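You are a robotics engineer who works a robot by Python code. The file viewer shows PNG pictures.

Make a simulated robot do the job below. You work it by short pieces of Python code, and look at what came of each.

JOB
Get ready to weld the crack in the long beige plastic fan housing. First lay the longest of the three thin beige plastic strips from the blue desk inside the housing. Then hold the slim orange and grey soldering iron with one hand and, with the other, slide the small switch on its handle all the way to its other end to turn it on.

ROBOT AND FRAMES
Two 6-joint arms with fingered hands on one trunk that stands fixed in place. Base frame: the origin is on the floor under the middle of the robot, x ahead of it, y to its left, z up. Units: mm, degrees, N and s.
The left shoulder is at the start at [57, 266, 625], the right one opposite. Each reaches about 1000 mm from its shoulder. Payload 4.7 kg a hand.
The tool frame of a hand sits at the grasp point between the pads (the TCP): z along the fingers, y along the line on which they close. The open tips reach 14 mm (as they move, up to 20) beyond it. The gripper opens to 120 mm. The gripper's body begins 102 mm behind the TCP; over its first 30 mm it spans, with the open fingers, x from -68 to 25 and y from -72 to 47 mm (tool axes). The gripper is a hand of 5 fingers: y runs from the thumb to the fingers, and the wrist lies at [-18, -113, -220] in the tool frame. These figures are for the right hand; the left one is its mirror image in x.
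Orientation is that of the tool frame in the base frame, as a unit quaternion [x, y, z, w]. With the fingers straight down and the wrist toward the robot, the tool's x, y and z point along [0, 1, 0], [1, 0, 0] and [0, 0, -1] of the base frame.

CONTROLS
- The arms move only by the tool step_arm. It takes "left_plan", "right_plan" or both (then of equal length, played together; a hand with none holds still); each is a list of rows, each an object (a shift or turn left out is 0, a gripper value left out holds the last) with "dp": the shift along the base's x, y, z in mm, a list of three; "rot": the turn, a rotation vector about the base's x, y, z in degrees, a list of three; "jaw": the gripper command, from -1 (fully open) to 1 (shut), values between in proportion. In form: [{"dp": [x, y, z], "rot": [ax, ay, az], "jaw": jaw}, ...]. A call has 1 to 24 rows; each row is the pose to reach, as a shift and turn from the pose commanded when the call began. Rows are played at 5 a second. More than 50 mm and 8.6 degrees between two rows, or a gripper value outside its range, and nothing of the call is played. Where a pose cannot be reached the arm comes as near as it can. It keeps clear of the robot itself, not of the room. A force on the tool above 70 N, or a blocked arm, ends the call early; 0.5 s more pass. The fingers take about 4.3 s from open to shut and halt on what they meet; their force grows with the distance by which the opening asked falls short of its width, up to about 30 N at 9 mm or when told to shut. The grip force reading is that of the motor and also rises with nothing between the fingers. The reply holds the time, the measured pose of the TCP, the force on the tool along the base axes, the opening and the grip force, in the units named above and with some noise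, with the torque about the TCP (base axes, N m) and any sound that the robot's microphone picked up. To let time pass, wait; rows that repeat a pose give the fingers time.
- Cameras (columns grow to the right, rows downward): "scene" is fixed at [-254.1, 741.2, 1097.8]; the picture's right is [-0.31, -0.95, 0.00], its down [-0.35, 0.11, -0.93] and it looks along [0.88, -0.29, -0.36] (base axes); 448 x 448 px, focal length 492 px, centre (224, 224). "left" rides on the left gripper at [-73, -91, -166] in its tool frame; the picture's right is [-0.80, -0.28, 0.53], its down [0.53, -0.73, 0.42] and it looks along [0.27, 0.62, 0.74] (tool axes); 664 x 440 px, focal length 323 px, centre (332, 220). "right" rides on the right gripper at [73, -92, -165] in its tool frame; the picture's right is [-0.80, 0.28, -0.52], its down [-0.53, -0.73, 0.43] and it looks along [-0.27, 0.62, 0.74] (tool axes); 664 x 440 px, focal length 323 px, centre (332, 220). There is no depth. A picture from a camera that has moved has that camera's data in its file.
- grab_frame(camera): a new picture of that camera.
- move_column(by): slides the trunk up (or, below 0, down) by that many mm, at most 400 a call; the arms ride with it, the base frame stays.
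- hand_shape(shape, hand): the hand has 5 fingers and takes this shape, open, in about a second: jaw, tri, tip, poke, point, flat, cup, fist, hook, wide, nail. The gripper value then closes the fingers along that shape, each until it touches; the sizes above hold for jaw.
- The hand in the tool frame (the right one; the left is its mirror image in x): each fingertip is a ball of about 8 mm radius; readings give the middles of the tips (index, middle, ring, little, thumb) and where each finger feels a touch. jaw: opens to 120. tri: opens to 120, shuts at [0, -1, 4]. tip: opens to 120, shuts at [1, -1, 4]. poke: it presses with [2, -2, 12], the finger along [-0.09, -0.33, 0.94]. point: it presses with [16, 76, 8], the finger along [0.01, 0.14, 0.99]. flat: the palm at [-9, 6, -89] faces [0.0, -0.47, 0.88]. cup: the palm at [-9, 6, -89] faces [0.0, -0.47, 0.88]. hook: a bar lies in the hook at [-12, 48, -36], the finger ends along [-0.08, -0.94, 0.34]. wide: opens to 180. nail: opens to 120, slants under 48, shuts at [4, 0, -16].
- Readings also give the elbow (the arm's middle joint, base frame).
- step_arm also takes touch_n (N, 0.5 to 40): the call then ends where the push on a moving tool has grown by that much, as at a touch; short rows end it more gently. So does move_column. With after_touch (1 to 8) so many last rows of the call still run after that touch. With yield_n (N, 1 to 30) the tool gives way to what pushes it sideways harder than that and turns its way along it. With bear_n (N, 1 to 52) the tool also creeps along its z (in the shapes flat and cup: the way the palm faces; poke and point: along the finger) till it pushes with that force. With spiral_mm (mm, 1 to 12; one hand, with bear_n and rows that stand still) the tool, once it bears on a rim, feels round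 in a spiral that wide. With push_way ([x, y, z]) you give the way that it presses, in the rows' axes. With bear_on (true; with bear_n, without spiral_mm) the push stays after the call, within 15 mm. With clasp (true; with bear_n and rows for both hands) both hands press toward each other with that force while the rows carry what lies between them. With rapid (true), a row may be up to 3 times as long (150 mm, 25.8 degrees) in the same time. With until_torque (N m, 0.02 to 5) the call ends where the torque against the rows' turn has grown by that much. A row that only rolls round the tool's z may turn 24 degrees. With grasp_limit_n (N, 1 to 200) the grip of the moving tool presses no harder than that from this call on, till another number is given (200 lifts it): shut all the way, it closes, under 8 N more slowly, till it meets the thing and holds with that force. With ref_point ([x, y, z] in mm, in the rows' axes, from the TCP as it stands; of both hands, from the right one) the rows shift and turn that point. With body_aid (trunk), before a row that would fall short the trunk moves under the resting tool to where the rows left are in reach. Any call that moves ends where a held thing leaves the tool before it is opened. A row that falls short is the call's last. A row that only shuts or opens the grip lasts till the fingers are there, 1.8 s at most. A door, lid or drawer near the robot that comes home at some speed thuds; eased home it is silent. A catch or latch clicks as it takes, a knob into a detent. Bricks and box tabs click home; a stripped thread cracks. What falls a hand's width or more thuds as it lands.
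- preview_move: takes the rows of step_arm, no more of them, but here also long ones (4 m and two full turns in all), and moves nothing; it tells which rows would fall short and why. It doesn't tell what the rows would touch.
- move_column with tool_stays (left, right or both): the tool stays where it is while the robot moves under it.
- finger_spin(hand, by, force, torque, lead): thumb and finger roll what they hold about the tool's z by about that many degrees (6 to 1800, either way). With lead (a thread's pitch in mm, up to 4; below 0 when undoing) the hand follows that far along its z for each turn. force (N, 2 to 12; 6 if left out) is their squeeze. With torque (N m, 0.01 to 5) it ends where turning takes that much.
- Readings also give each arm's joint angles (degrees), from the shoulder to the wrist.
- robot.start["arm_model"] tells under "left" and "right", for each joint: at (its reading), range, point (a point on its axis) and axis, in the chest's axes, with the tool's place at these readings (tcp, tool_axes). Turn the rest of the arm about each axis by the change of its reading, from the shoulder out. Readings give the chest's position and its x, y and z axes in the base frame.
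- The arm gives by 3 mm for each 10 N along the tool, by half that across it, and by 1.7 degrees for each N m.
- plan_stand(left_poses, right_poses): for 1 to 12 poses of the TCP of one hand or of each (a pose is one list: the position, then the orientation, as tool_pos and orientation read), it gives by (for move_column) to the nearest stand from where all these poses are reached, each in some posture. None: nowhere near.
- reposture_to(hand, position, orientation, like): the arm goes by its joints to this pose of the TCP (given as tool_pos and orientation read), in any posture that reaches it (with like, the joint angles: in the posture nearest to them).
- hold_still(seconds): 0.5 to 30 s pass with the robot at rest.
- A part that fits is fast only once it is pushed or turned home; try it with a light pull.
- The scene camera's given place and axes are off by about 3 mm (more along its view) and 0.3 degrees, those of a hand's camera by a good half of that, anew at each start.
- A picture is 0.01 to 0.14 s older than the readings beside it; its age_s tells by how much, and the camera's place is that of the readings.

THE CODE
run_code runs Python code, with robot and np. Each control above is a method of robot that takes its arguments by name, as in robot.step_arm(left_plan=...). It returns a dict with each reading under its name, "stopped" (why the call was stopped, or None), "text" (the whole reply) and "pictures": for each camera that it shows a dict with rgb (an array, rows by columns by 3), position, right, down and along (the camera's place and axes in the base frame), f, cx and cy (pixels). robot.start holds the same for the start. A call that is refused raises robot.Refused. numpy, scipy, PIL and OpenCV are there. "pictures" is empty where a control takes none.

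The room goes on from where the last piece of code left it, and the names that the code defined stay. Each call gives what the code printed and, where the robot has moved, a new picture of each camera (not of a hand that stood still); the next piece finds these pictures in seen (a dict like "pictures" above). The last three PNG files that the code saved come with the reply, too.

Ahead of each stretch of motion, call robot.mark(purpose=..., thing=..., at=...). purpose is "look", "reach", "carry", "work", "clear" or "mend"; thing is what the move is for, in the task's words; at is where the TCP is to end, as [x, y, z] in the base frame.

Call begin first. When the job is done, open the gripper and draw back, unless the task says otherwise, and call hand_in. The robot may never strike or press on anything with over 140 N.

Request:
begin()

```text
The code runs in /workdir/runs/start0.
time_s: 0.0
left_tool_pos: [298.7, 240.7, 522.2]
left_orientation: [0.471, 0.32, 0.133, 0.811]
left_ft_force: [0.5, -0.9, 0.3]
left_ft_torque: [0.02, -0.01, -0.02]
left_width: 119.9
left_grasp_force: 0.0
left_shape: jaw
left_fingertips: [[-6.9, 68.5, 4.1], [13.2, 67.6, 5.1], [32.7, 69.0, -1.5], [52.0, 67.3, -21.3], [-0.1, -69.1, 3.7]]
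left_joint angles: [-34.7, 13.1, 0.0, 143.9, -5.4, 36.6, 72.0]
left_elbow: [-155.8, 342.4, 262.8]
right_tool_pos: [709.7, 20.6, 909.5]
right_orientation: [0.707, 0.707, 0.0, 0.0]
right_ft_force: [0.4, 0.3, 0.5]
right_ft_torque: [0.02, 0.04, 0.01]
right_width: 119.4
right_grasp_force: 0.0
right_shape: jaw
right_fingertips: [[6.7, 67.4, 3.8], [-13.2, 68.0, 5.2], [-33.1, 68.5, 0.1], [-51.1, 67.9, -22.4], [0.1, -68.8, 2.9]]
right_joint angles: [122.6, 8.8, 0.0, 31.9, 13.8, -113.6, 24.8]
right_elbow: [427.2, -119.0, 878.2]
trunk travel left (down, up): [-98.0, 842.0]
chest position: [1.3, 0.9, 620.8]
chest axes: [[1.0, 0.0, -0.0024], [0.0, 1.0, -0.0013], [0.0024, 0.0013, 1.0]]
at 0 s; pictures: scene, right, left
```

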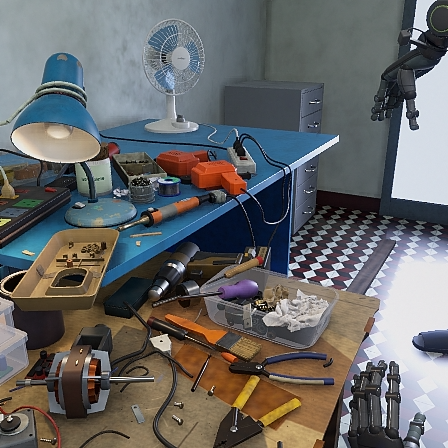

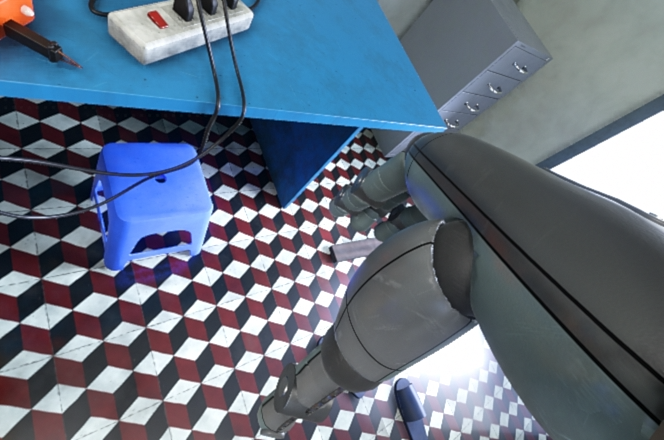

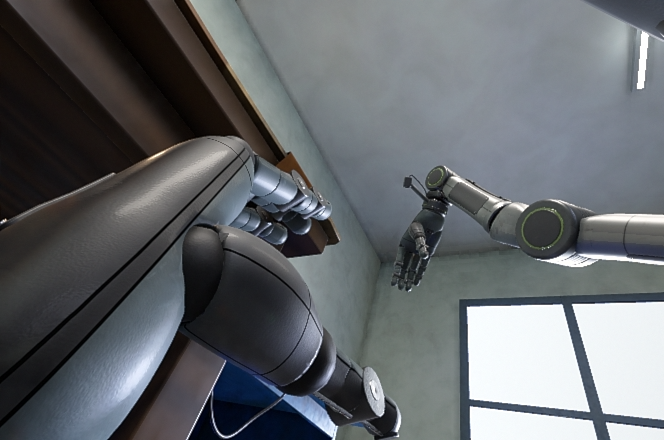

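```python
from PIL import Image
import json
S=robot.start
print(S.keys())
for k,p in S['pictures'].items():
    print(k,{a:(b if a!='rgb' else b.shape) for a,b in p.items()})
print(S['arm_model'])
im=Image.fromarray(S['pictures']['scene']['rgb'])
im.resize((1344,1344),Image.LANCZOS).save('scene.png')
im.crop((0,160,260,330)).resize((1560,1020),Image.LANCZOS).save('crop.png')
```

```text
dict_keys(['stopped', 'text', 'time_s', 'left_tool_pos', 'left_orientation', 'left_ft_force', 'left_ft_torque', 'left_width', 'left_grasp_force', 'left_shape', 'left_fingertips', 'left_joint angles', 'left_elbow', 'right_tool_pos', 'right_orientation', 'right_ft_force', 'right_ft_torque', 'right_width', 'right_grasp_force', 'right_shape', 'right_fingertips', 'right_joint angles', 'right_elbow', 'trunk travel left (down, up)', 'chest position', 'chest axes', 'pictures', 'arm_model'])
scene {'position': array([-254.1,  741.2, 1097.8]), 'right': array([-0.3112, -0.9503,  0.    ]), 'down': array([-0.3466,  0.1135, -0.9311]), 'along': array([ 0.8849, -0.2898, -0.3647]), 'f': 492.0, 'cx': 224.0, 'cy': 224.0, 'age_s': 0.062, 'rgb': (448, 448, 3)}
right {'position': array([ 618.4,   93.8, 1076.2]), 'right': array([ 0.2798, -0.8036,  0.5253]), 'down': array([-0.7329, -0.5323, -0.4238]), 'along': array([ 0.6201, -0.2664, -0.7378]), 'f': 322.9, 'cx': 332.0, 'cy': 220.0, 'age_s': 0.032, 'rgb': (440, 664, 3)}
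left {'position': array([129.3, 267.7, 414.2]), 'right': array([-0.2961, -0.9181,  0.2638]), 'down': array([ 0.6163, -0.3946, -0.6815]), 'along': array([ 0.7297, -0.0392,  0.6825]), 'f': 322.9, 'cx': 332.0, 'cy': 220.0, 'age_s': 0.052, 'rgb': (440, 664, 3)}
{'left': {'at': [-34.7, 13.08, 0.0, 143.9, -5.36, 36.58, 71.98], 'range': [[-66.0, 170.0], [-23.0, 147.0], [0.0, 0.0], [2.0, 144.0], [-164.0, 164.0], [-115.0, 115.0], [-172.0, 172.0]], 'point': [[68.5, 190.5, 0.7], [55.8, 264.8, 4.6], [-16.7, 287.2, -98.6], [-159.2, 345.0, -356.9], [-50.1, 348.4, -351.9], [158.9, 339.1, -278.3], [189.8, 326.5, -234.6]], 'axis': [[0.0007, -0.955, -0.2968], [0.8235, 0.1689, -0.5416], [0.0, 0.0, 0.0], [0.0414, -0.97, -0.2396], [-0.9424, 0.0418, -0.3319], [0.0722, -0.9433, -0.3239], [-0.5621, 0.2298, -0.7945]], 'slides': [False, False, False, False, False, False, False], 'tcp': [296.1, 239.2, -96.9], 'tool_axes': [[0.7612, 0.5195, -0.3883], [0.0799, 0.519, 0.851], [0.6436, -0.6788, 0.3536]]}, 'right': {'at': [122.59, 8.78, 0.0, 31.95, 13.84, -113.61, 24.78], 'range': [[-66.0, 170.0], [-23.0, 147.0], [0.0, 0.0], [2.0, 144.0], [-164.0, 164.0], [-115.0, 115.0], [-172.0, 172.0]], 'point': [[68.5, -192.1, 0.2], [87.2, -257.5, 33.0], [193.8, -219.6, 93.0], [425.1, -122.9, 259.0], [498.1, -84.7, 330.8], [591.2, 0.1, 513.2], [624.5, 0.2, 469.4]], 'axis': [[-0.0007, -0.9557, 0.2943], [0.5406, -0.2479, -0.8039], [0.0, 0.0, 0.0], [0.1222, -0.9223, 0.3666], [0.4202, 0.3828, 0.8227], [0.3338, -0.9083, 0.2521], [0.6048, 0.0013, -0.7964]], 'slides': [False, False, False, False, False, False, False], 'tcp': [705.5, 18.3, 293.3], 'tool_axes': [[0.0, 1.0, 0.0016], [1.0, 0.0, 0.0038], [0.0038, 0.0016, -1.0]]}}
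at 0 s; pictures: scene.png, crop.png
```

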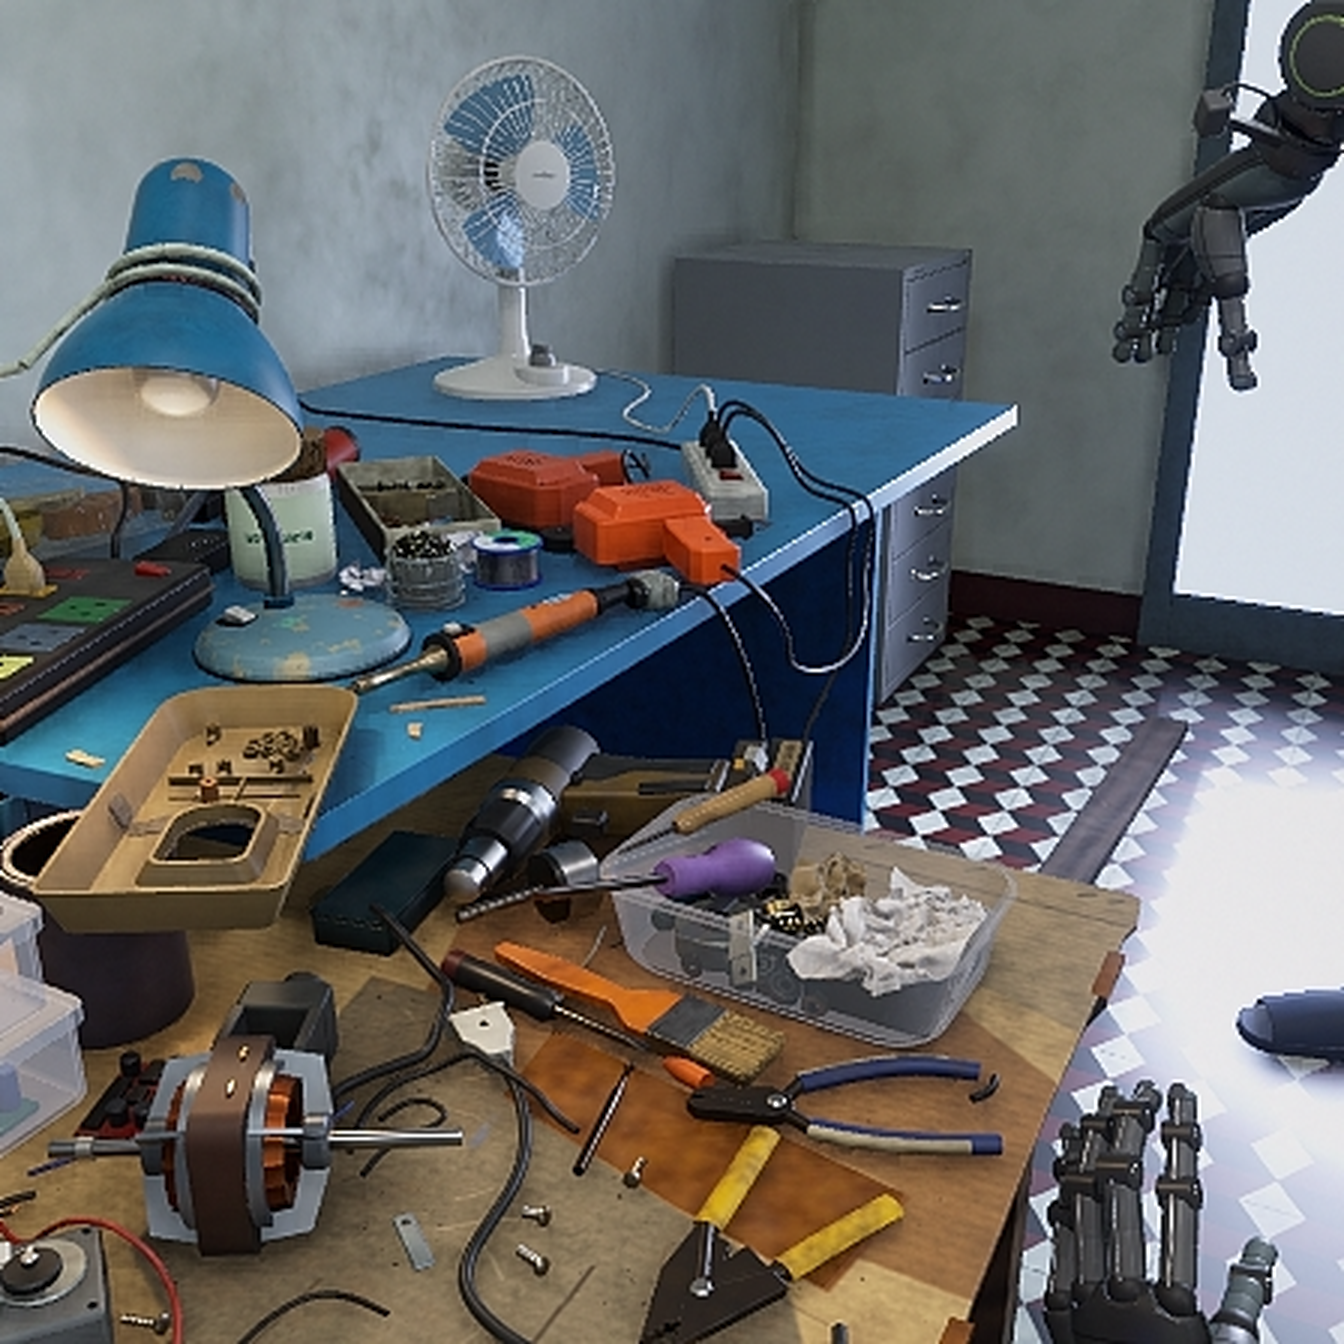

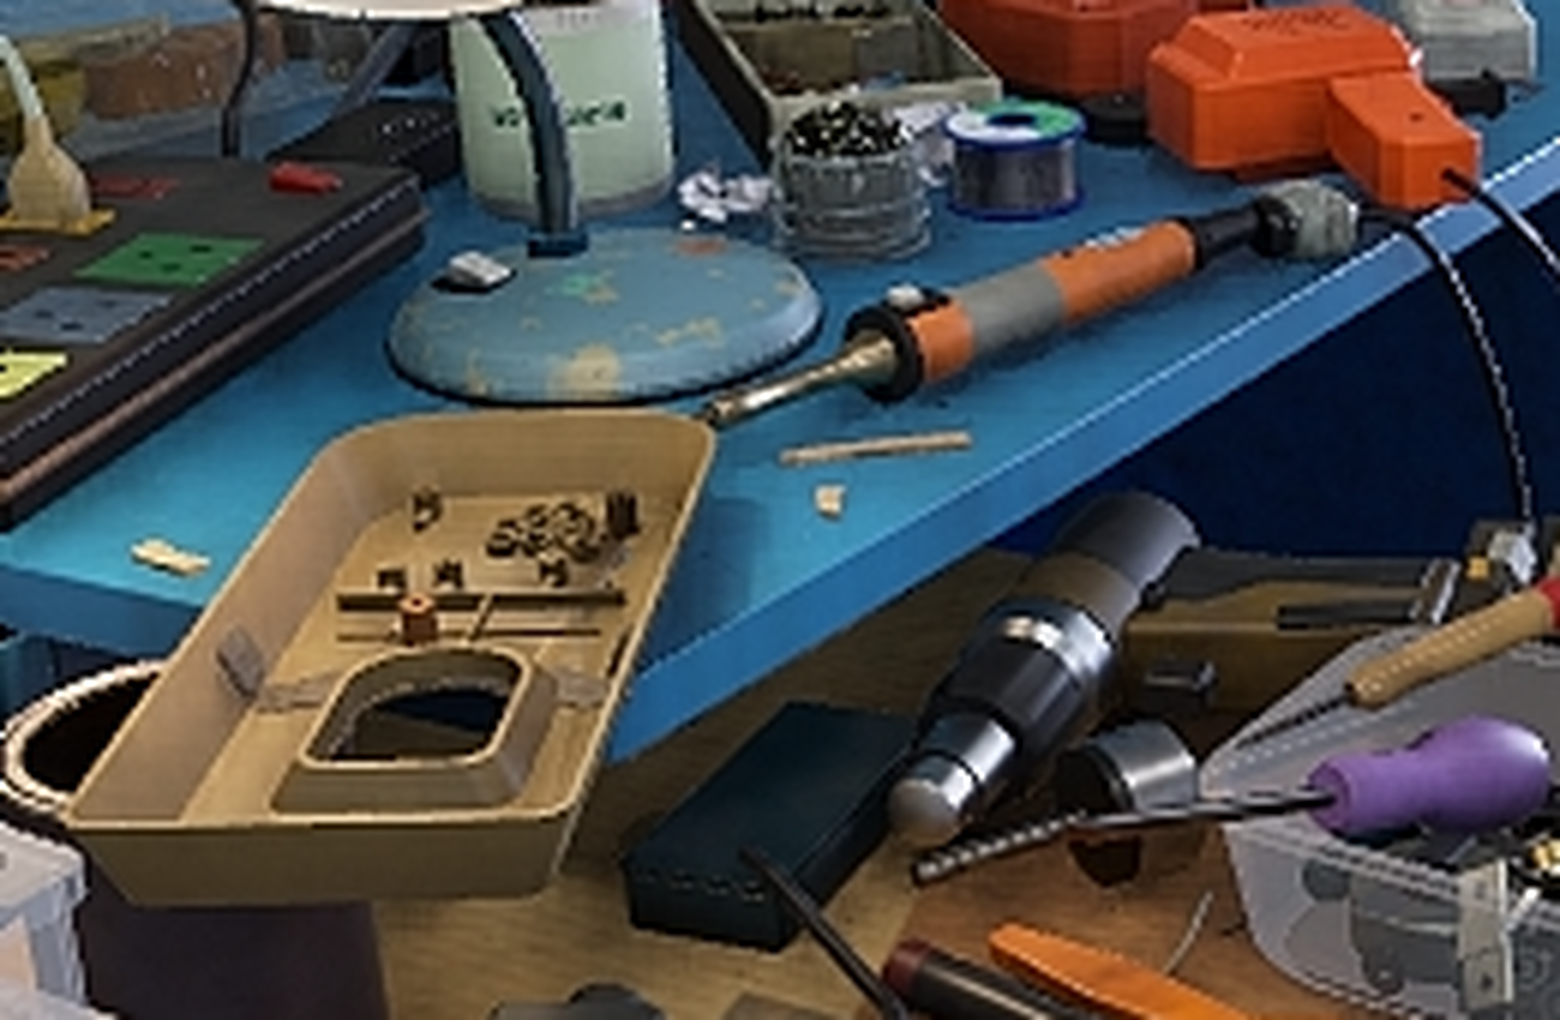

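```python
import cv2
from scipy.spatial.transform import Rotation as Rot
np.set_printoptions(precision=2,suppress=True)
def ray(p,u,v):
    d=np.array(p['along'])+np.array(p['right'])*(u-p['cx'])/p['f']+np.array(p['down'])*(v-p['cy'])/p['f']
    return np.array(p['position'],float),d/np.linalg.norm(d)
def onz(p,u,v,z):
    o,d=ray(p,u,v); return o+d*(z-o[2])/d[2]
def proj(p,X):
    d=np.array(X,float)-p['position']; z=d@p['along']
    return np.stack([p['cx']+p['f']*(d@p['right'])/z,p['cy']+p['f']*(d@p['down'])/z],-1)
def tri(*obs):
    A=np.zeros((3,3));b=np.zeros(3);rs=[]
    for p,u,v in obs:
        o,d=ray(p,u,v);M=np.eye(3)-np.outer(d,d);A+=M;b+=M@o;rs.append((o,M))
    X=np.linalg.solve(A,b)
    return X,[round(float(np.linalg.norm(M@(X-o))),2) for o,M in rs]
def avg(cam,n=6):
    ps=[]
    for i in range(n):
        r=robot.grab_frame(camera=cam); ps.append(r['pictures'][cam])
    p=dict(ps[-1]); p['rgb']=np.mean([q['rgb'].astype(float) for q in ps],0).round().astype(np.uint8)
    for k in ('position','right','down','along'): p[k]=np.mean([q[k] for q in ps],0)
    return p
def crop(p,box,s,name,grid=10,gamma=1.0,pts=None):
    x0,y0,x1,y1=box
    a=p['rgb'][y0:y1,x0:x1]
    a=(255*(a/255.)**gamma).astype(np.uint8)
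    a=cv2.resize(a,None,fx=s,fy=s,interpolation=cv2.INTER_CUBIC).copy()
    if grid:
        for x in range((x0//grid+1)*grid,x1,grid):
            X=int((x-x0)*s);cv2.line(a,(X,0),(X,8),(255,255,0),1);cv2.putText(a,str(x),(X-12,20),0,0.38,(255,255,0),1)
            for y in range((y0//grid+1)*grid,y1,grid): cv2.circle(a,(X,int((y-y0)*s)),1,(255,255,0),-1)
        for y in range((y0//grid+1)*grid,y1,grid):
            Y=int((y-y0)*s);cv2.line(a,(0,Y),(8,Y),(255,255,0),1);cv2.putText(a,str(y),(10,Y+4),0,0.38,(255,255,0),1)
    if pts is not None:
        for q in proj(p,np.array(pts)):
            cv2.circle(a,(int((q[0]-x0)*s),int((q[1]-y0)*s)),3,(255,0,255),1)
    Image.fromarray(a).save(name)
sc0=avg('scene',10); r0=avg('right',4); l0=avg('left',2)
crop(sc0,(180,110,350,220),8,'a.png')
crop(r0,(0,0,480,220),3,'b.png',grid=20)
crop(sc0,(90,180,240,270),10,'c.png')
```

```text
at 0 s; pictures: a.png, b.png, c.png
```

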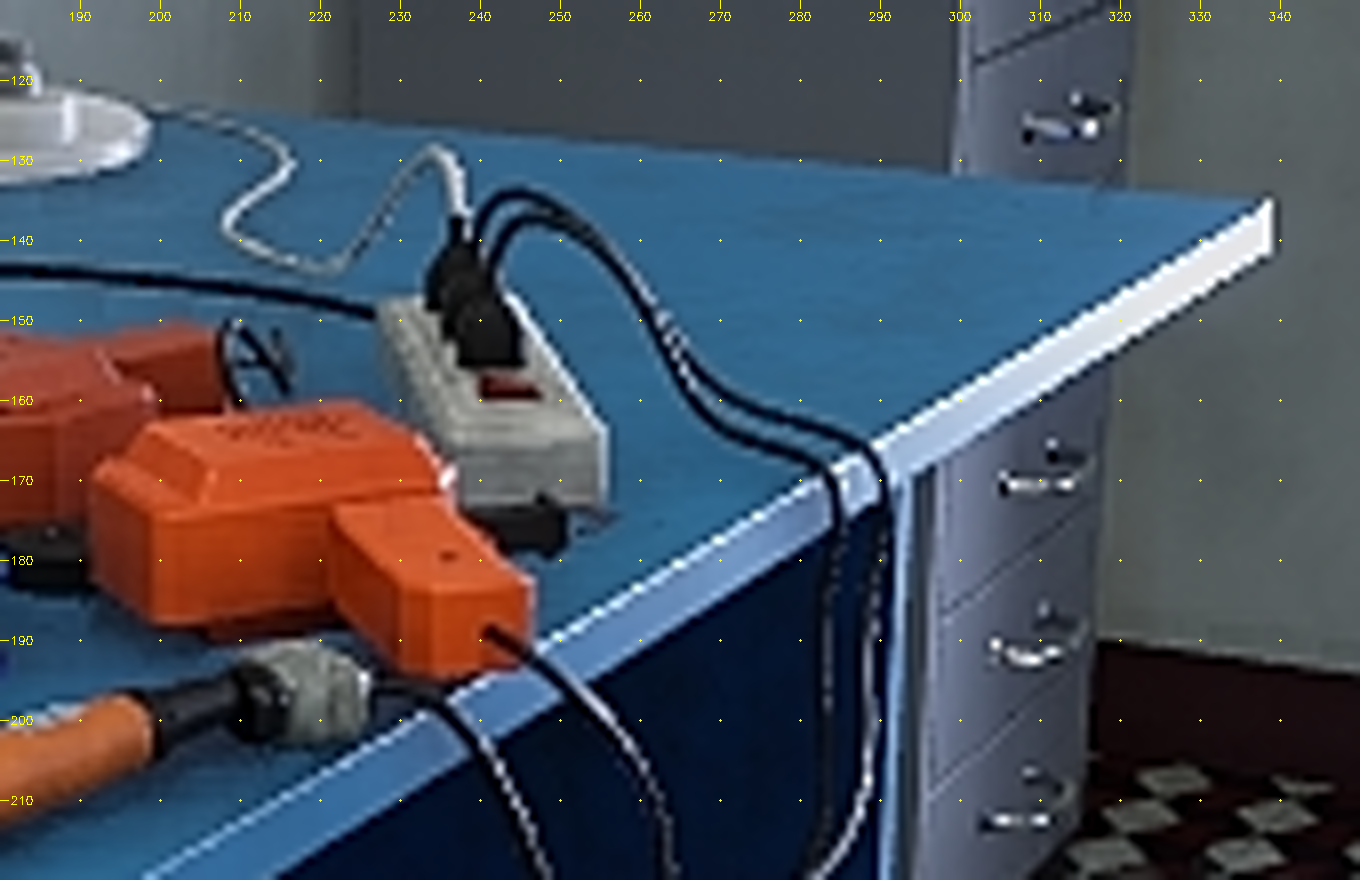

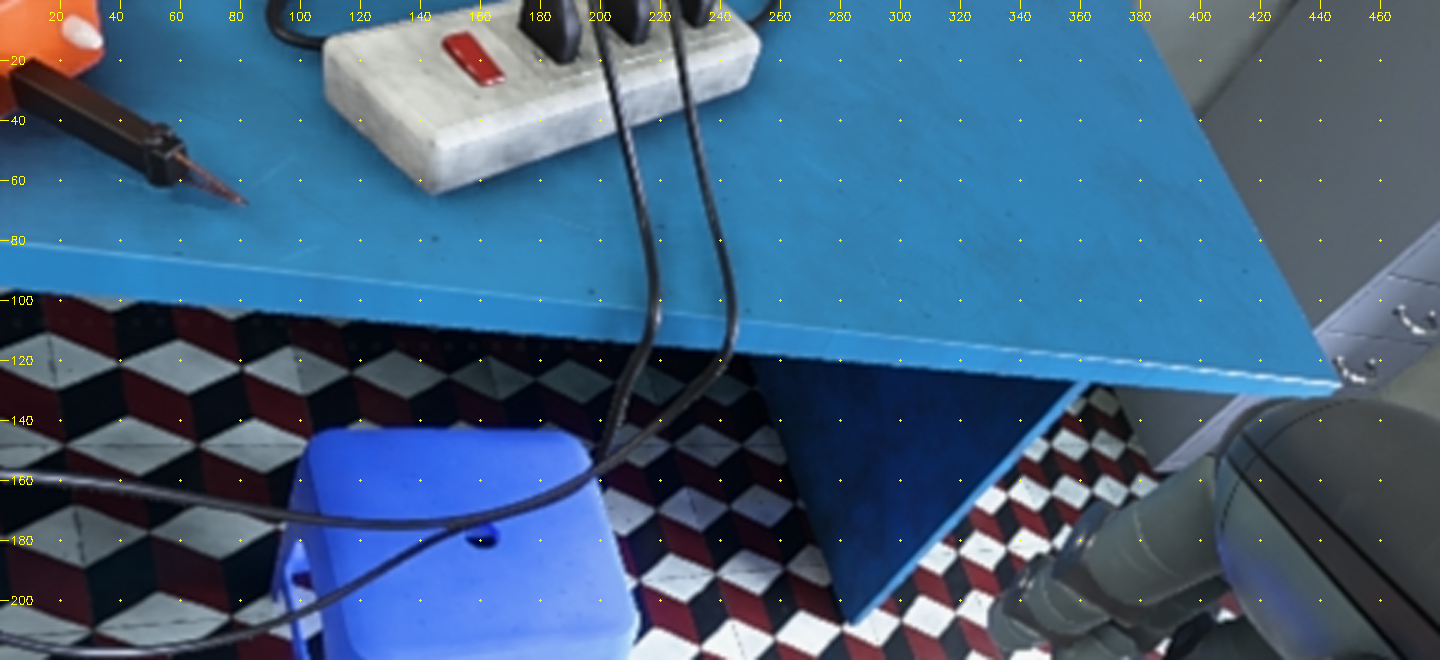

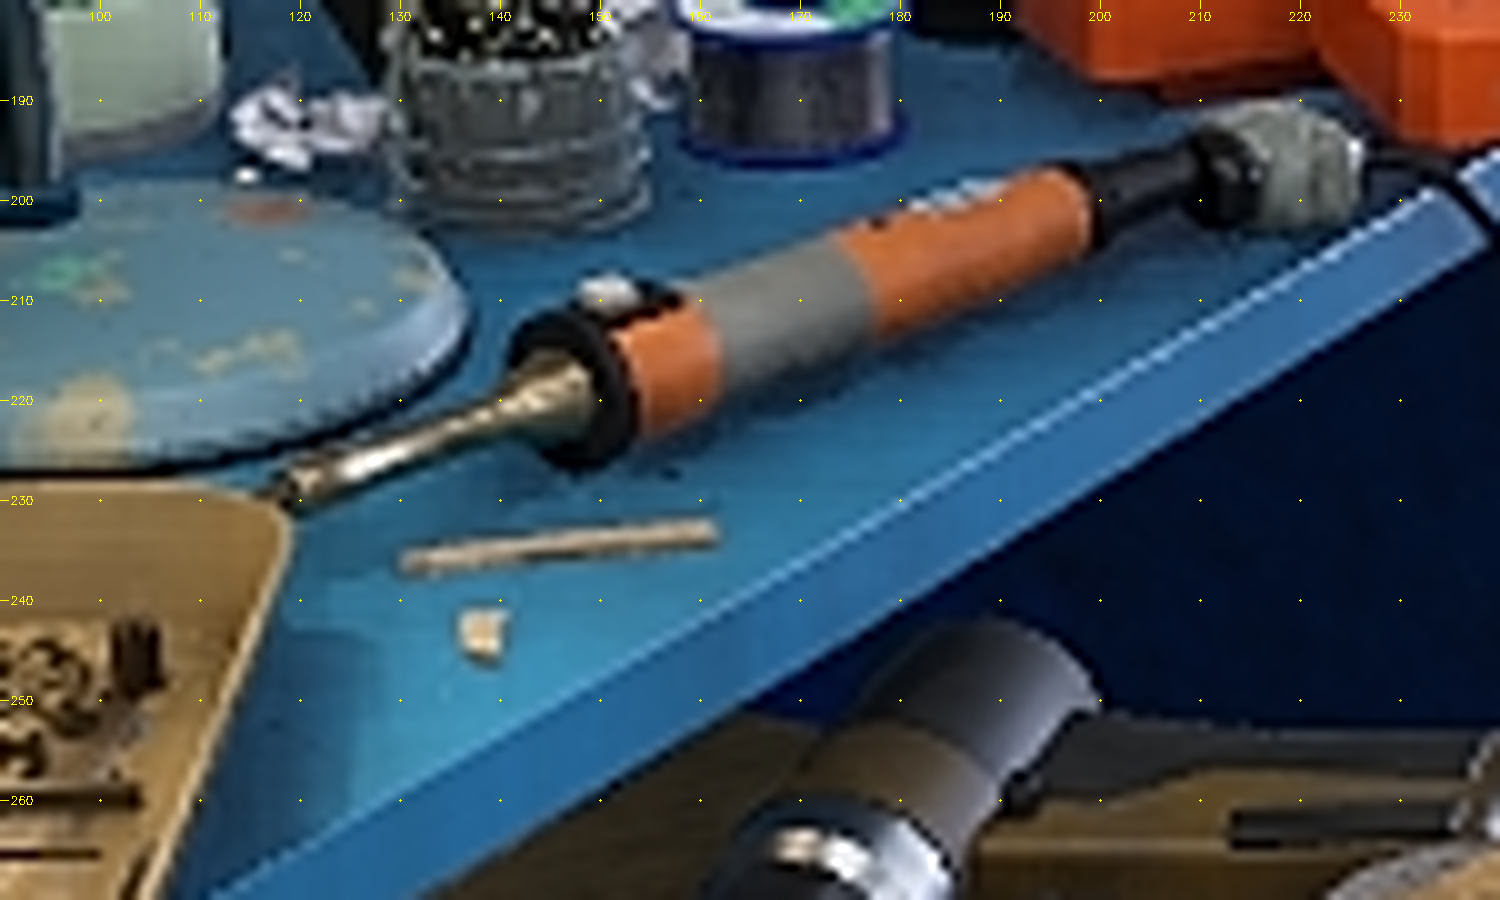

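```python
print('corner',tri((sc0,339,135),(r0,446.5,128)))
print('red sw',tri((sc0,243.7,158.3),(r0,157.7,19.7)))
print('strip corner',tri((sc0,255,173.5),(r0,145,64.5)))
print('cable',tri((sc0,284,170),(r0,218,103)),tri((sc0,290,167),(r0,244,106)))
for z in (740,750,760):
    print(z)
    for n,(u,v) in dict(e1=(111,270),e2=(232,199),e3=(339,135)).items(): print(n,onz(sc0,u,v,z))
    for n,(u,v) in dict(e1=(0,80.7),e2=(360,118)).items(): print(' r',n,onz(r0,u,v,z))
```

```text
corner (array([1319.45, -212.09,  747.52]), [4.39, 4.39])
red sw (array([974.71, 284.73, 779.57]), [3.68, 3.68])
strip corner (array([932.04, 268.57, 747.11]), [4.33, 4.33])
cable (array([947.93, 178.7 , 746.48]), [6.64, 6.64]) (array([969.52, 151.33, 748.  ]), [7.66, 7.66])
740
e1 [477.71 692.94 740.  ]
e2 [757.62 390.58 740.  ]
e3 [1340.77 -229.47  740.  ]
 r e1 [817.52 336.18 740.  ]
 r e2 [1145.77   -7.32  740.  ]
750
e1 [457.25 694.29 750.  ]
e2 [729.35 400.38 750.  ]
e3 [1296.2  -202.34  750.  ]
 r e1 [811.6  328.97 750.  ]
 r e2 [1130.08   -4.31  750.  ]
760
e1 [436.8  695.64 760.  ]
e2 [701.07 410.18 760.  ]
e3 [1251.62 -175.21  760.  ]
 r e1 [805.68 321.76 760.  ]
 r e2 [1114.4   -1.3  760. ]
at 0 s; pictures: none, as the robot has not moved
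```

```python
def Rm(q): return Rot.from_quat(q).as_matrix()
def tips(r,h): return np.array(r[h+'_tool_pos'])+np.array(r[h+'_fingertips'])@Rm(r[h+'_orientation']).T
crop(sc0,(360,70,440,140),12,'a.png',pts=tips(S,'right'),gamma=0.7)
crop(sc0,(340,350,448,448),10,'b.png',pts=tips(S,'left'),gamma=0.7)
print(proj(sc0,tips(S,'right')),proj(sc0,tips(S,'left')))
for n,(u,v,z) in dict(s0=(130.3,236.3,752),s1=(161.7,233,752),small=(138.5,243,752),mid0=(22.5,251.5,752),mid1=(34.5,254.5,752),collar=(147,218.5,766),hend=(197,201,764),knob=(151,209,783),tape=(219,197,764),tip=(117,230,760),
  lampbase=(100,217,755),hFL=(58,231,790),hFR=(118,231,790),hNL=(11,297,790),hNR=(95,296,790),hbotNL=(24,310,750),hbotNR=(91,309,750),floorF=(85,243,753),spool=(169,193,750),jar=(142,199,750),gunhandle=(236,194,750)).items(): print(n,onz(sc0,u,v,z))
crop(sc0,(0,40,150,230),6,'c.png')
```

```text
[[371.88 116.63]
 [378.74 116.76]
 [385.86 114.21]
 [393.45 104.52]
 [410.67 125.67]] [[389.68 363.72]
 [378.68 363.27]
 [366.68 365.56]
 [353.65 375.3 ]
 [416.37 414.38]]
s0 [579.7  646.74 752.  ]
s1 [577.46 589.57 752.  ]
small [544.76 637.39 752.  ]
mid0 [569.84 828.94 752.  ]
mid1 [550.82 809.35 752.  ]
collar [623.87 607.89 766.  ]
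hend [700.18 488.69 764.  ]
knob [627.31 598.68 783.  ]
tape [711.4  436.39 764.  ]
tip [597.78 667.77 760.  ]
lampbase [690.33 690.57 755.  ]
hFL [548.06 767.62 790.  ]
hFR [517.15 673.24 790.  ]
hNL [338.54 825.95 790.  ]
hNR [308.57 726.44 790.  ]
hbotNL [372.87 817.91 750.  ]
hbotNR [347.54 732.4  750.  ]
floorF [571.58 726.62 753.  ]
spool [815.93 524.45 750.  ]
jar [791.73 590.87 750.  ]
gunhandle [760.69 379.88 750.  ]
at 0 s; pictures: a.png, b.png, c.png
```

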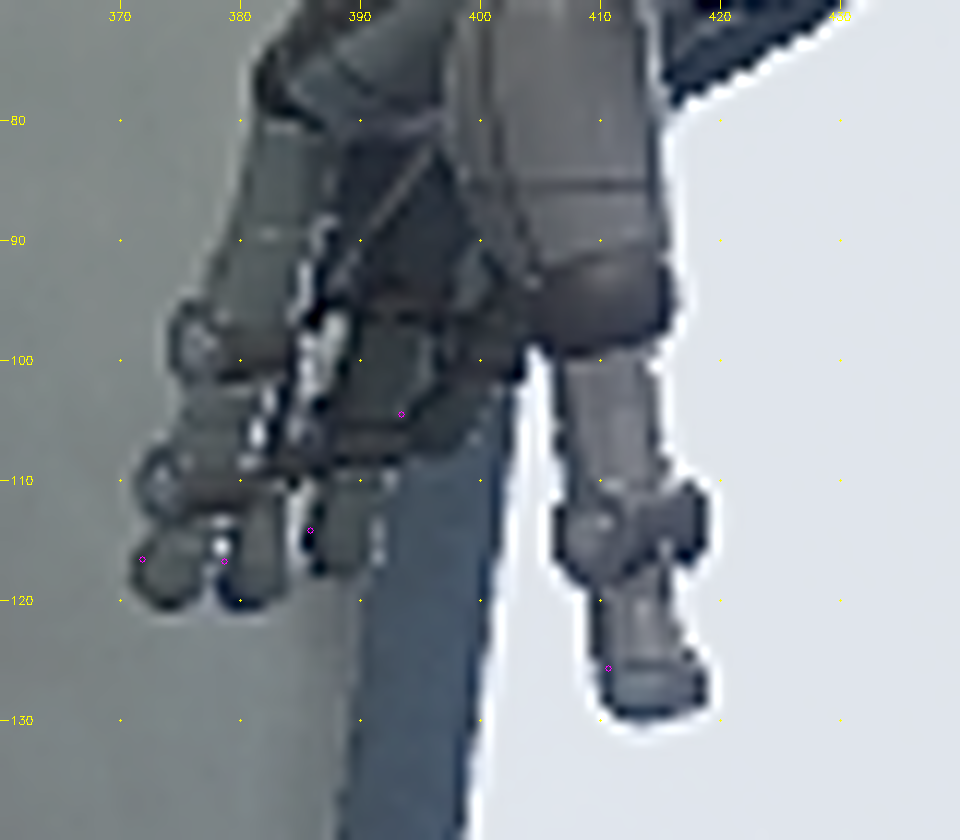

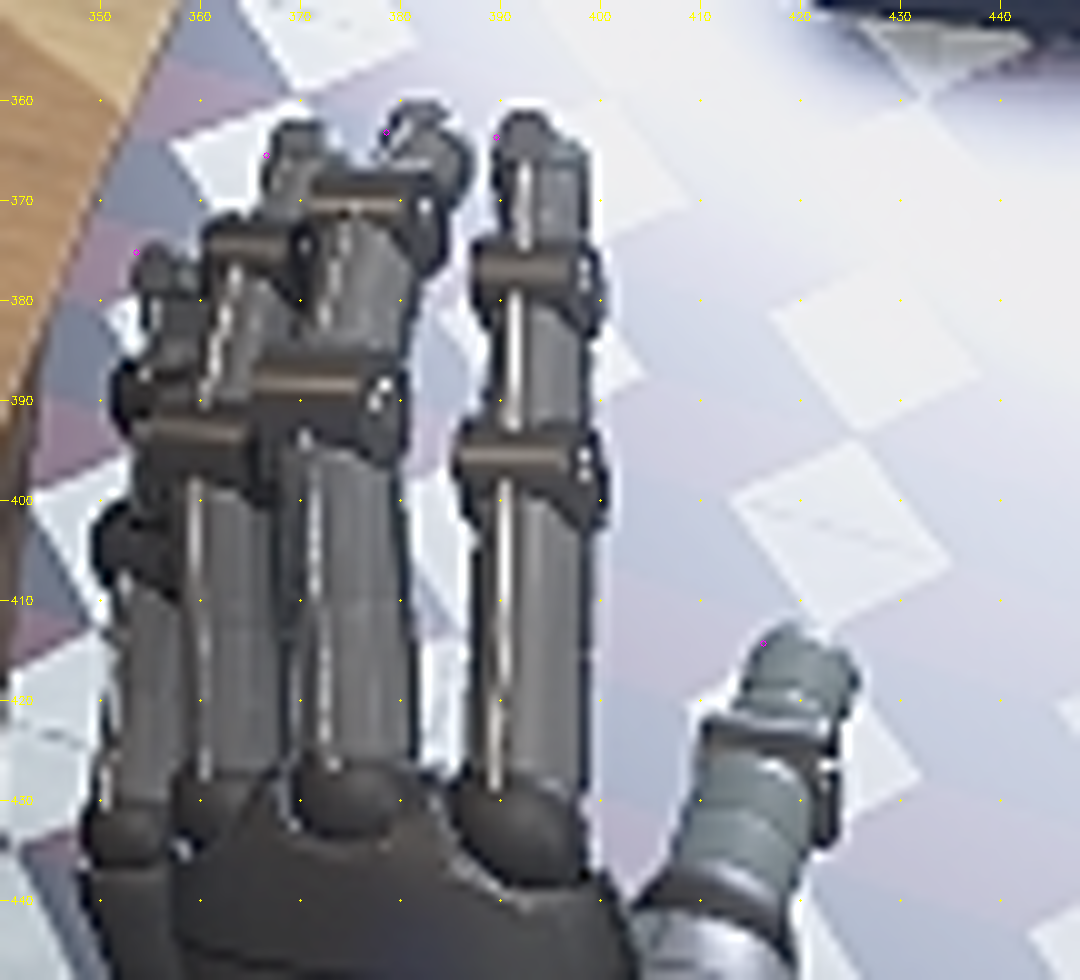

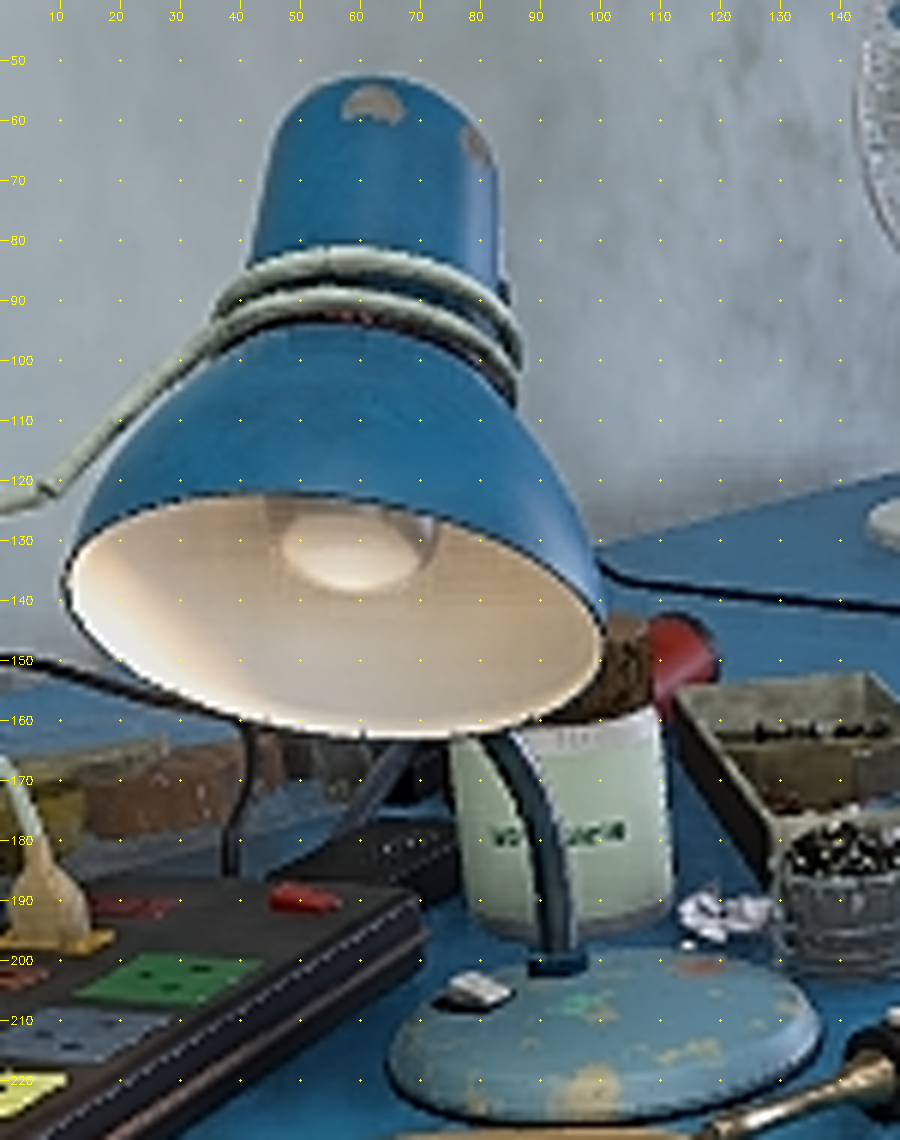

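```python
def fixs(p):
    p=dict(p); p['cx']=224+2.5; p['cy']=224+0.5; return p
sc=fixs(sc0)
print('corner',tri((sc,339,135),(r0,446.5,128)))
print('red sw',tri((sc,243.7,158.3),(r0,157.7,19.7)))
print('strip corner',tri((sc,255,173.5),(r0,145,64.5)))
crop(l0,(140,0,400,280),4,'a.png',grid=20,gamma=0.6)
crop(sc0,(220,180,420,448),5,'b.png',grid=20,gamma=0.7)
crop(l0,(120,320,400,440),5,'c.png',grid=20,gamma=0.6)
AM=S['arm_model']
def fk(h,q,chest=None,ax=None):
    m=AM[h]; R=np.eye(3); t=np.zeros(3); P=[];A=[]
    for i in range(7):
        p=np.array(m['point'][i]);a=np.array(m['axis'][i])
        P.append(R@p+t);A.append(R@a)
        if np.linalg.norm(a)>0:
            Ri=Rot.from_rotvec(a/np.linalg.norm(a)*np.radians(q[i]-m['at'][i])).as_matrix()
            t=R@(p-Ri@p)+t; R=R@Ri
    tcp=R@np.array(m['tcp'])+t; T=R@np.array(m['tool_axes']).T
    c=np.zeros(3) if chest is None else np.array(chest)
    return tcp+c,T,np.array(P)+c,np.array(A)
for h in ('left','right'):
    p,T,P,A=fk(h,S[h+'_joint angles'],S['chest position']); print(p,'\n',T,'\n',Rm(S[h+'_orientation']),'\n',P,'\n in tool',(P[5:]-p)@T,A[5:]@T)
```

```text
corner (array([1333.53, -214.27,  744.2 ]), [0.12, 0.12])
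red sw (array([980.21, 288.38, 777.84]), [1.15, 1.15])
strip corner (array([936.7 , 272.  , 745.44]), [1.63, 1.63])
[297.32 239.97 523.87] 
 [[ 0.76  0.08  0.64]
 [ 0.52  0.52 -0.68]
 [-0.39  0.85  0.35]] 
 [[ 0.76  0.09  0.64]
 [ 0.52  0.52 -0.68]
 [-0.39  0.85  0.35]] 
 [[  69.8   191.4   621.5 ]
 [  57.1   265.7   625.4 ]
 [ -15.4   288.14  522.21]
 [-157.91  346.04  263.94]
 [ -48.81  349.42  268.93]
 [ 160.2   340.06  342.52]
 [ 191.08  327.42  386.21]] 
 in tool [[  17.9  -113.49 -220.26]
 [  17.91  -80.37 -176.36]] [[-0.31 -0.76  0.57]
 [ 0.   -0.6  -0.8 ]]
[706.98  18.83 914.12] 
 [[ 0.  1.  0.]
 [ 1. -0.  0.]
 [ 0.  0. -1.]] 
 [[ 0.  1.  0.]
 [ 1.  0.  0.]
 [ 0.  0. -1.]] 
 [[  69.8  -191.2   621.  ]
 [  88.5  -256.6   653.8 ]
 [ 195.09 -218.73  713.84]
 [ 426.37 -122.12  879.91]
 [ 499.43  -83.97  951.68]
 [ 592.68    0.77 1134.03]
 [ 625.97    0.83 1090.23]] 
 in tool [[ -17.85 -113.46 -220.36]
 [ -17.82  -80.33 -176.44]] [[-0.91  0.34 -0.25]
 [ 0.    0.6   0.8 ]]
at 0 s; pictures: a.png, b.png, c.png
```

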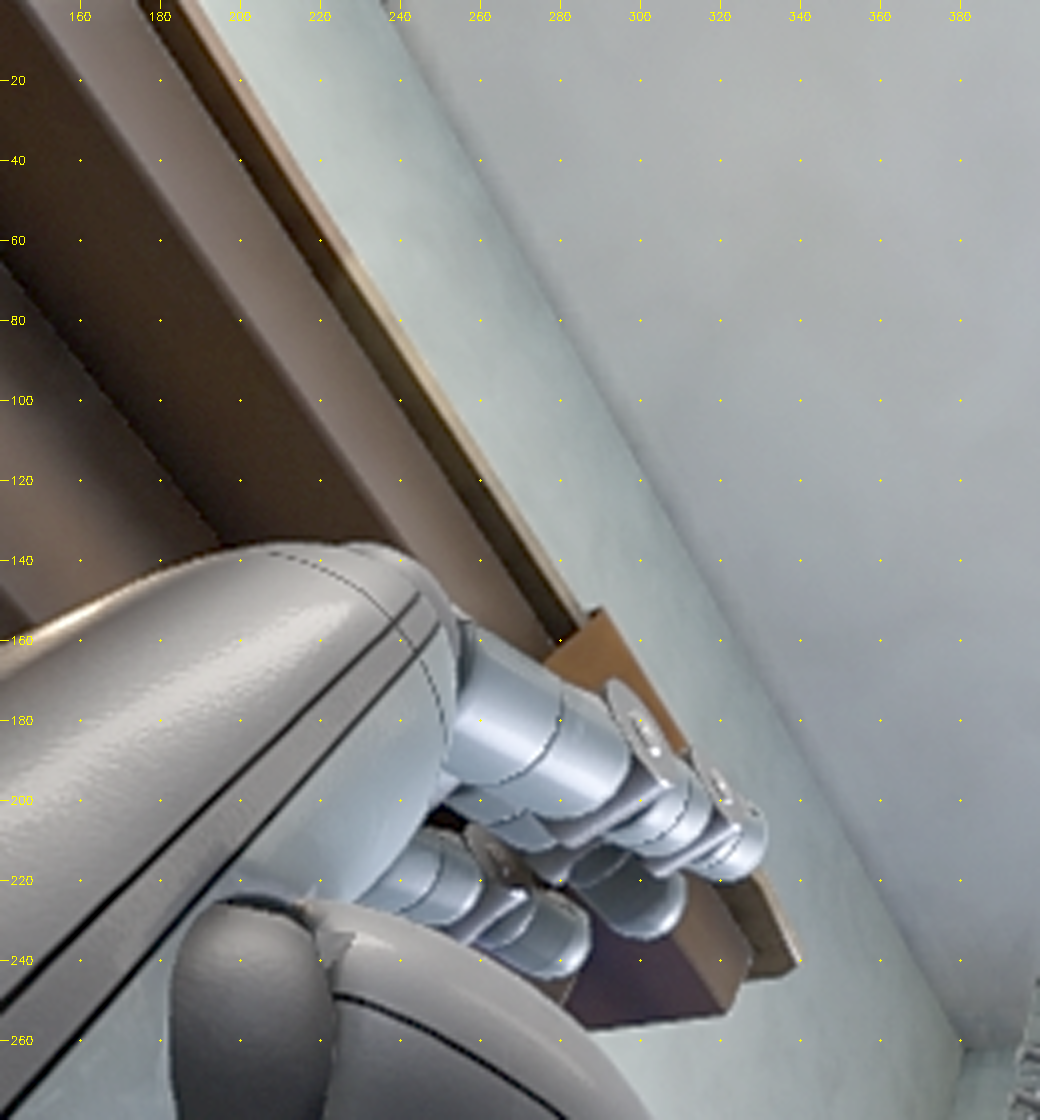

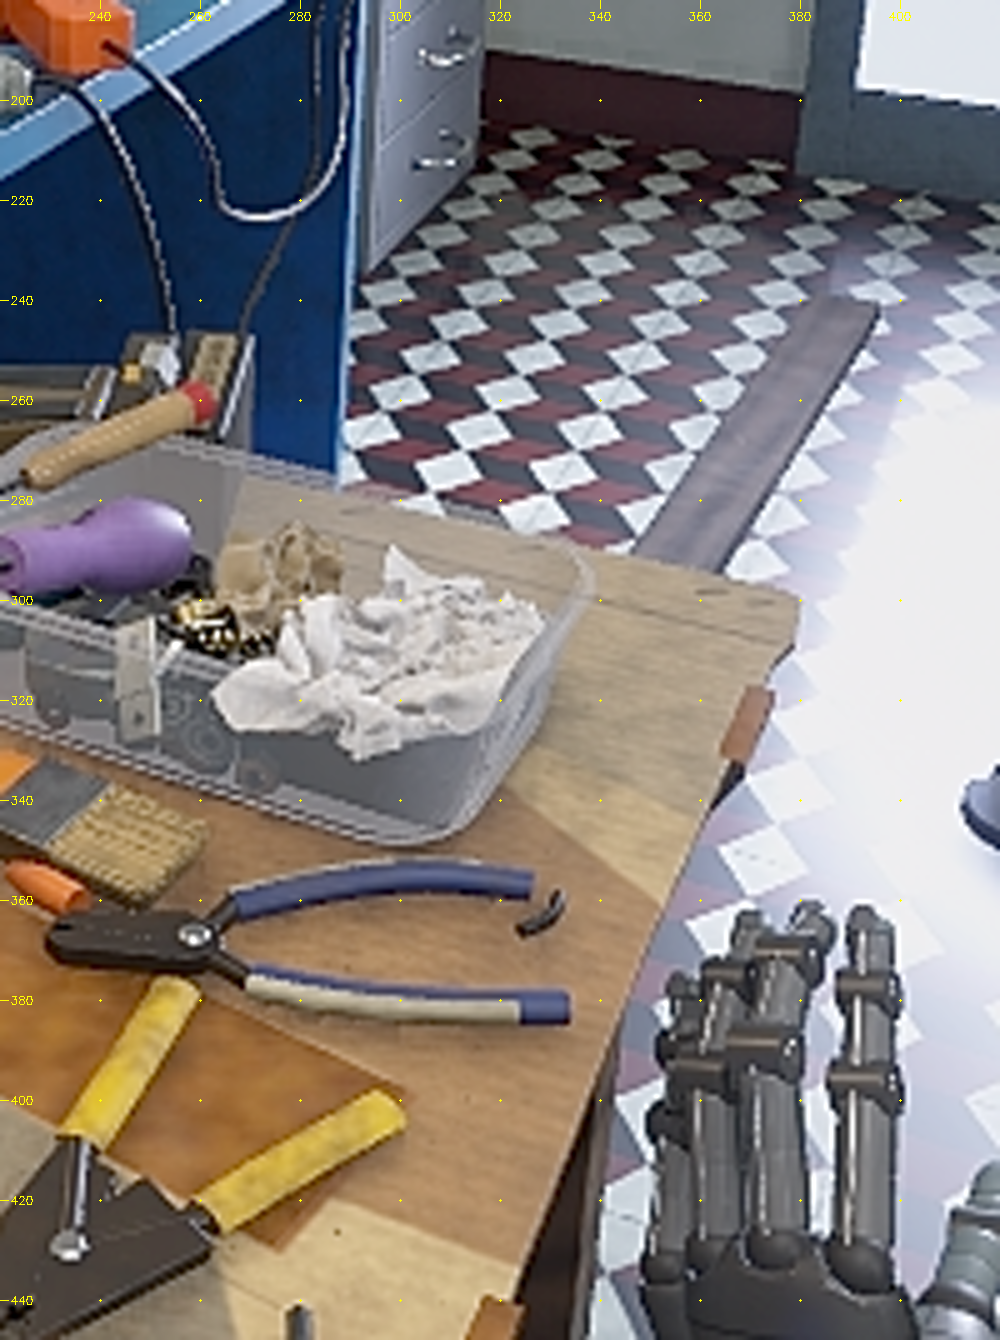

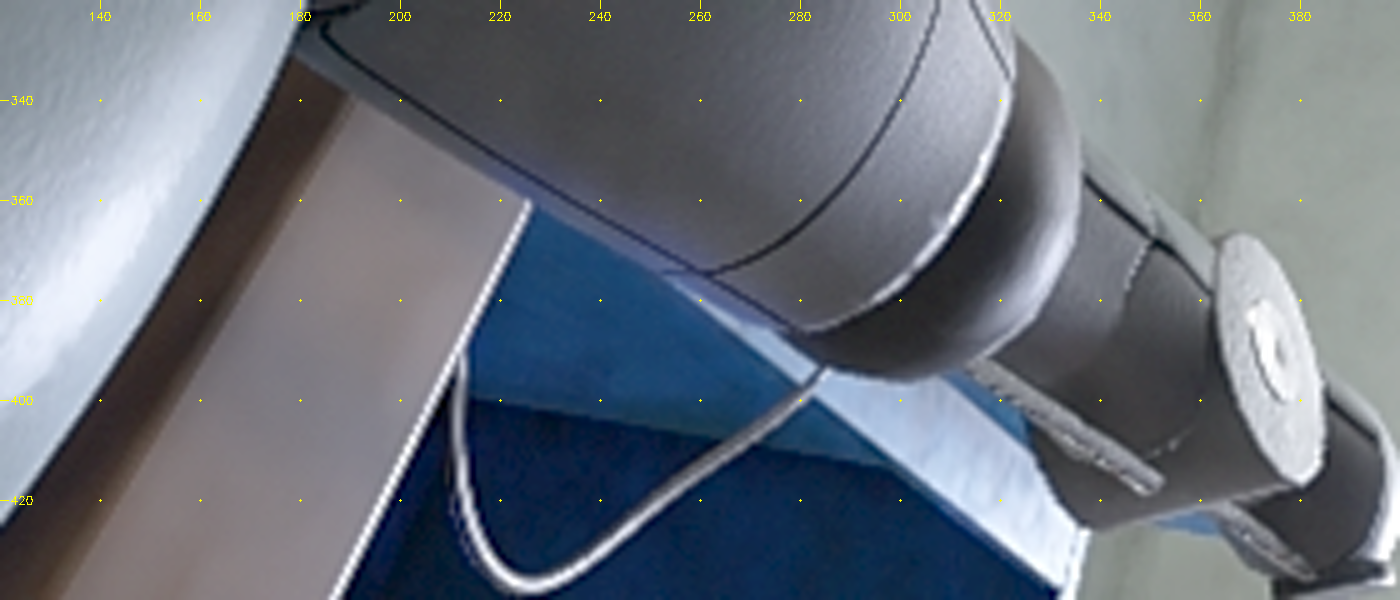

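```python
X,e=tri((sc,379.7,299),(l0,340,239.5));print(X,e)
X2,e=tri((sc,369,331.5),(l0,290,152));print(X2,e)
zt=(X[2]+X2[2])/2
for uv in [(379.7,299),(378.5,309),(364,334),(350,368),(335,404),(321,440),(280,279),(200,251)]: print(uv,onz(sc,*uv,zt))
for uv in [(189,0),(287,153)]: print('l',onz(l0,*uv,zt))
for n,(u,v,z) in dict(s0=(130.3,236.3,748),s1=(161.7,233,748),small=(138.5,243,748),collar=(147,218.5,762),hend=(197,201,760),knob=(151,209,779),tape=(219,197,760),tip=(117,230,756),
  lampbase=(100,217,751),hFL=(58,231,785),hFR=(118,231,785),hNL=(11,297,785),hNR=(95,296,785),hbotNL=(24,310,746),hbotNR=(91,309,746),floorF=(85,243,749),spool=(169,193,746),jar=(142,199,746),gunhandle=(236,194,746)).items(): print(n,onz(sc,u,v,z))
```

```text
[401.34 235.93 647.07] [1.18, 1.18]
[316.5  314.34 647.63] [1.6, 1.6]
(379.7, 299) [401.07 234.78 647.35]
(378.5, 309) [372.04 257.02 647.35]
(364, 334) [313.6  323.67 647.35]
(350, 368) [245.5  390.59 647.35]
(335, 404) [187.03 448.34 647.35]
(321, 440) [138.5  494.78 647.35]
(280, 279) [528.36 374.78 647.35]
(200, 251) [704.67 488.74 647.35]
l [229.11 411.72 647.35]
l [319.78 318.24 647.35]
s0 [593.16 649.67 748.  ]
s1 [590.94 591.76 748.  ]
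small [557.61 640.07 748.  ]
collar [638.67 610.4  762.  ]
hend [716.51 489.88 760.  ]
knob [642.86 600.94 779.  ]
tape [728.02 436.89 760.  ]
tip [611.8  671.01 756.  ]
lampbase [705.84 694.5  751.  ]
hFL [564.74 772.03 785.  ]
hFR [533.25 675.88 785.  ]
hNL [350.51 830.42 785.  ]
hNR [320.   729.12 785.  ]
hbotNL [382.51 822.09 746.  ]
hbotNR [356.86 735.44 746.  ]
floorF [584.82 730.53 749.  ]
spool [833.82 526.71 746.  ]
jar [809.07 593.93 746.  ]
gunhandle [777.74 380.   746.  ]
at 0 s; pictures: none, as the robot has not moved
```

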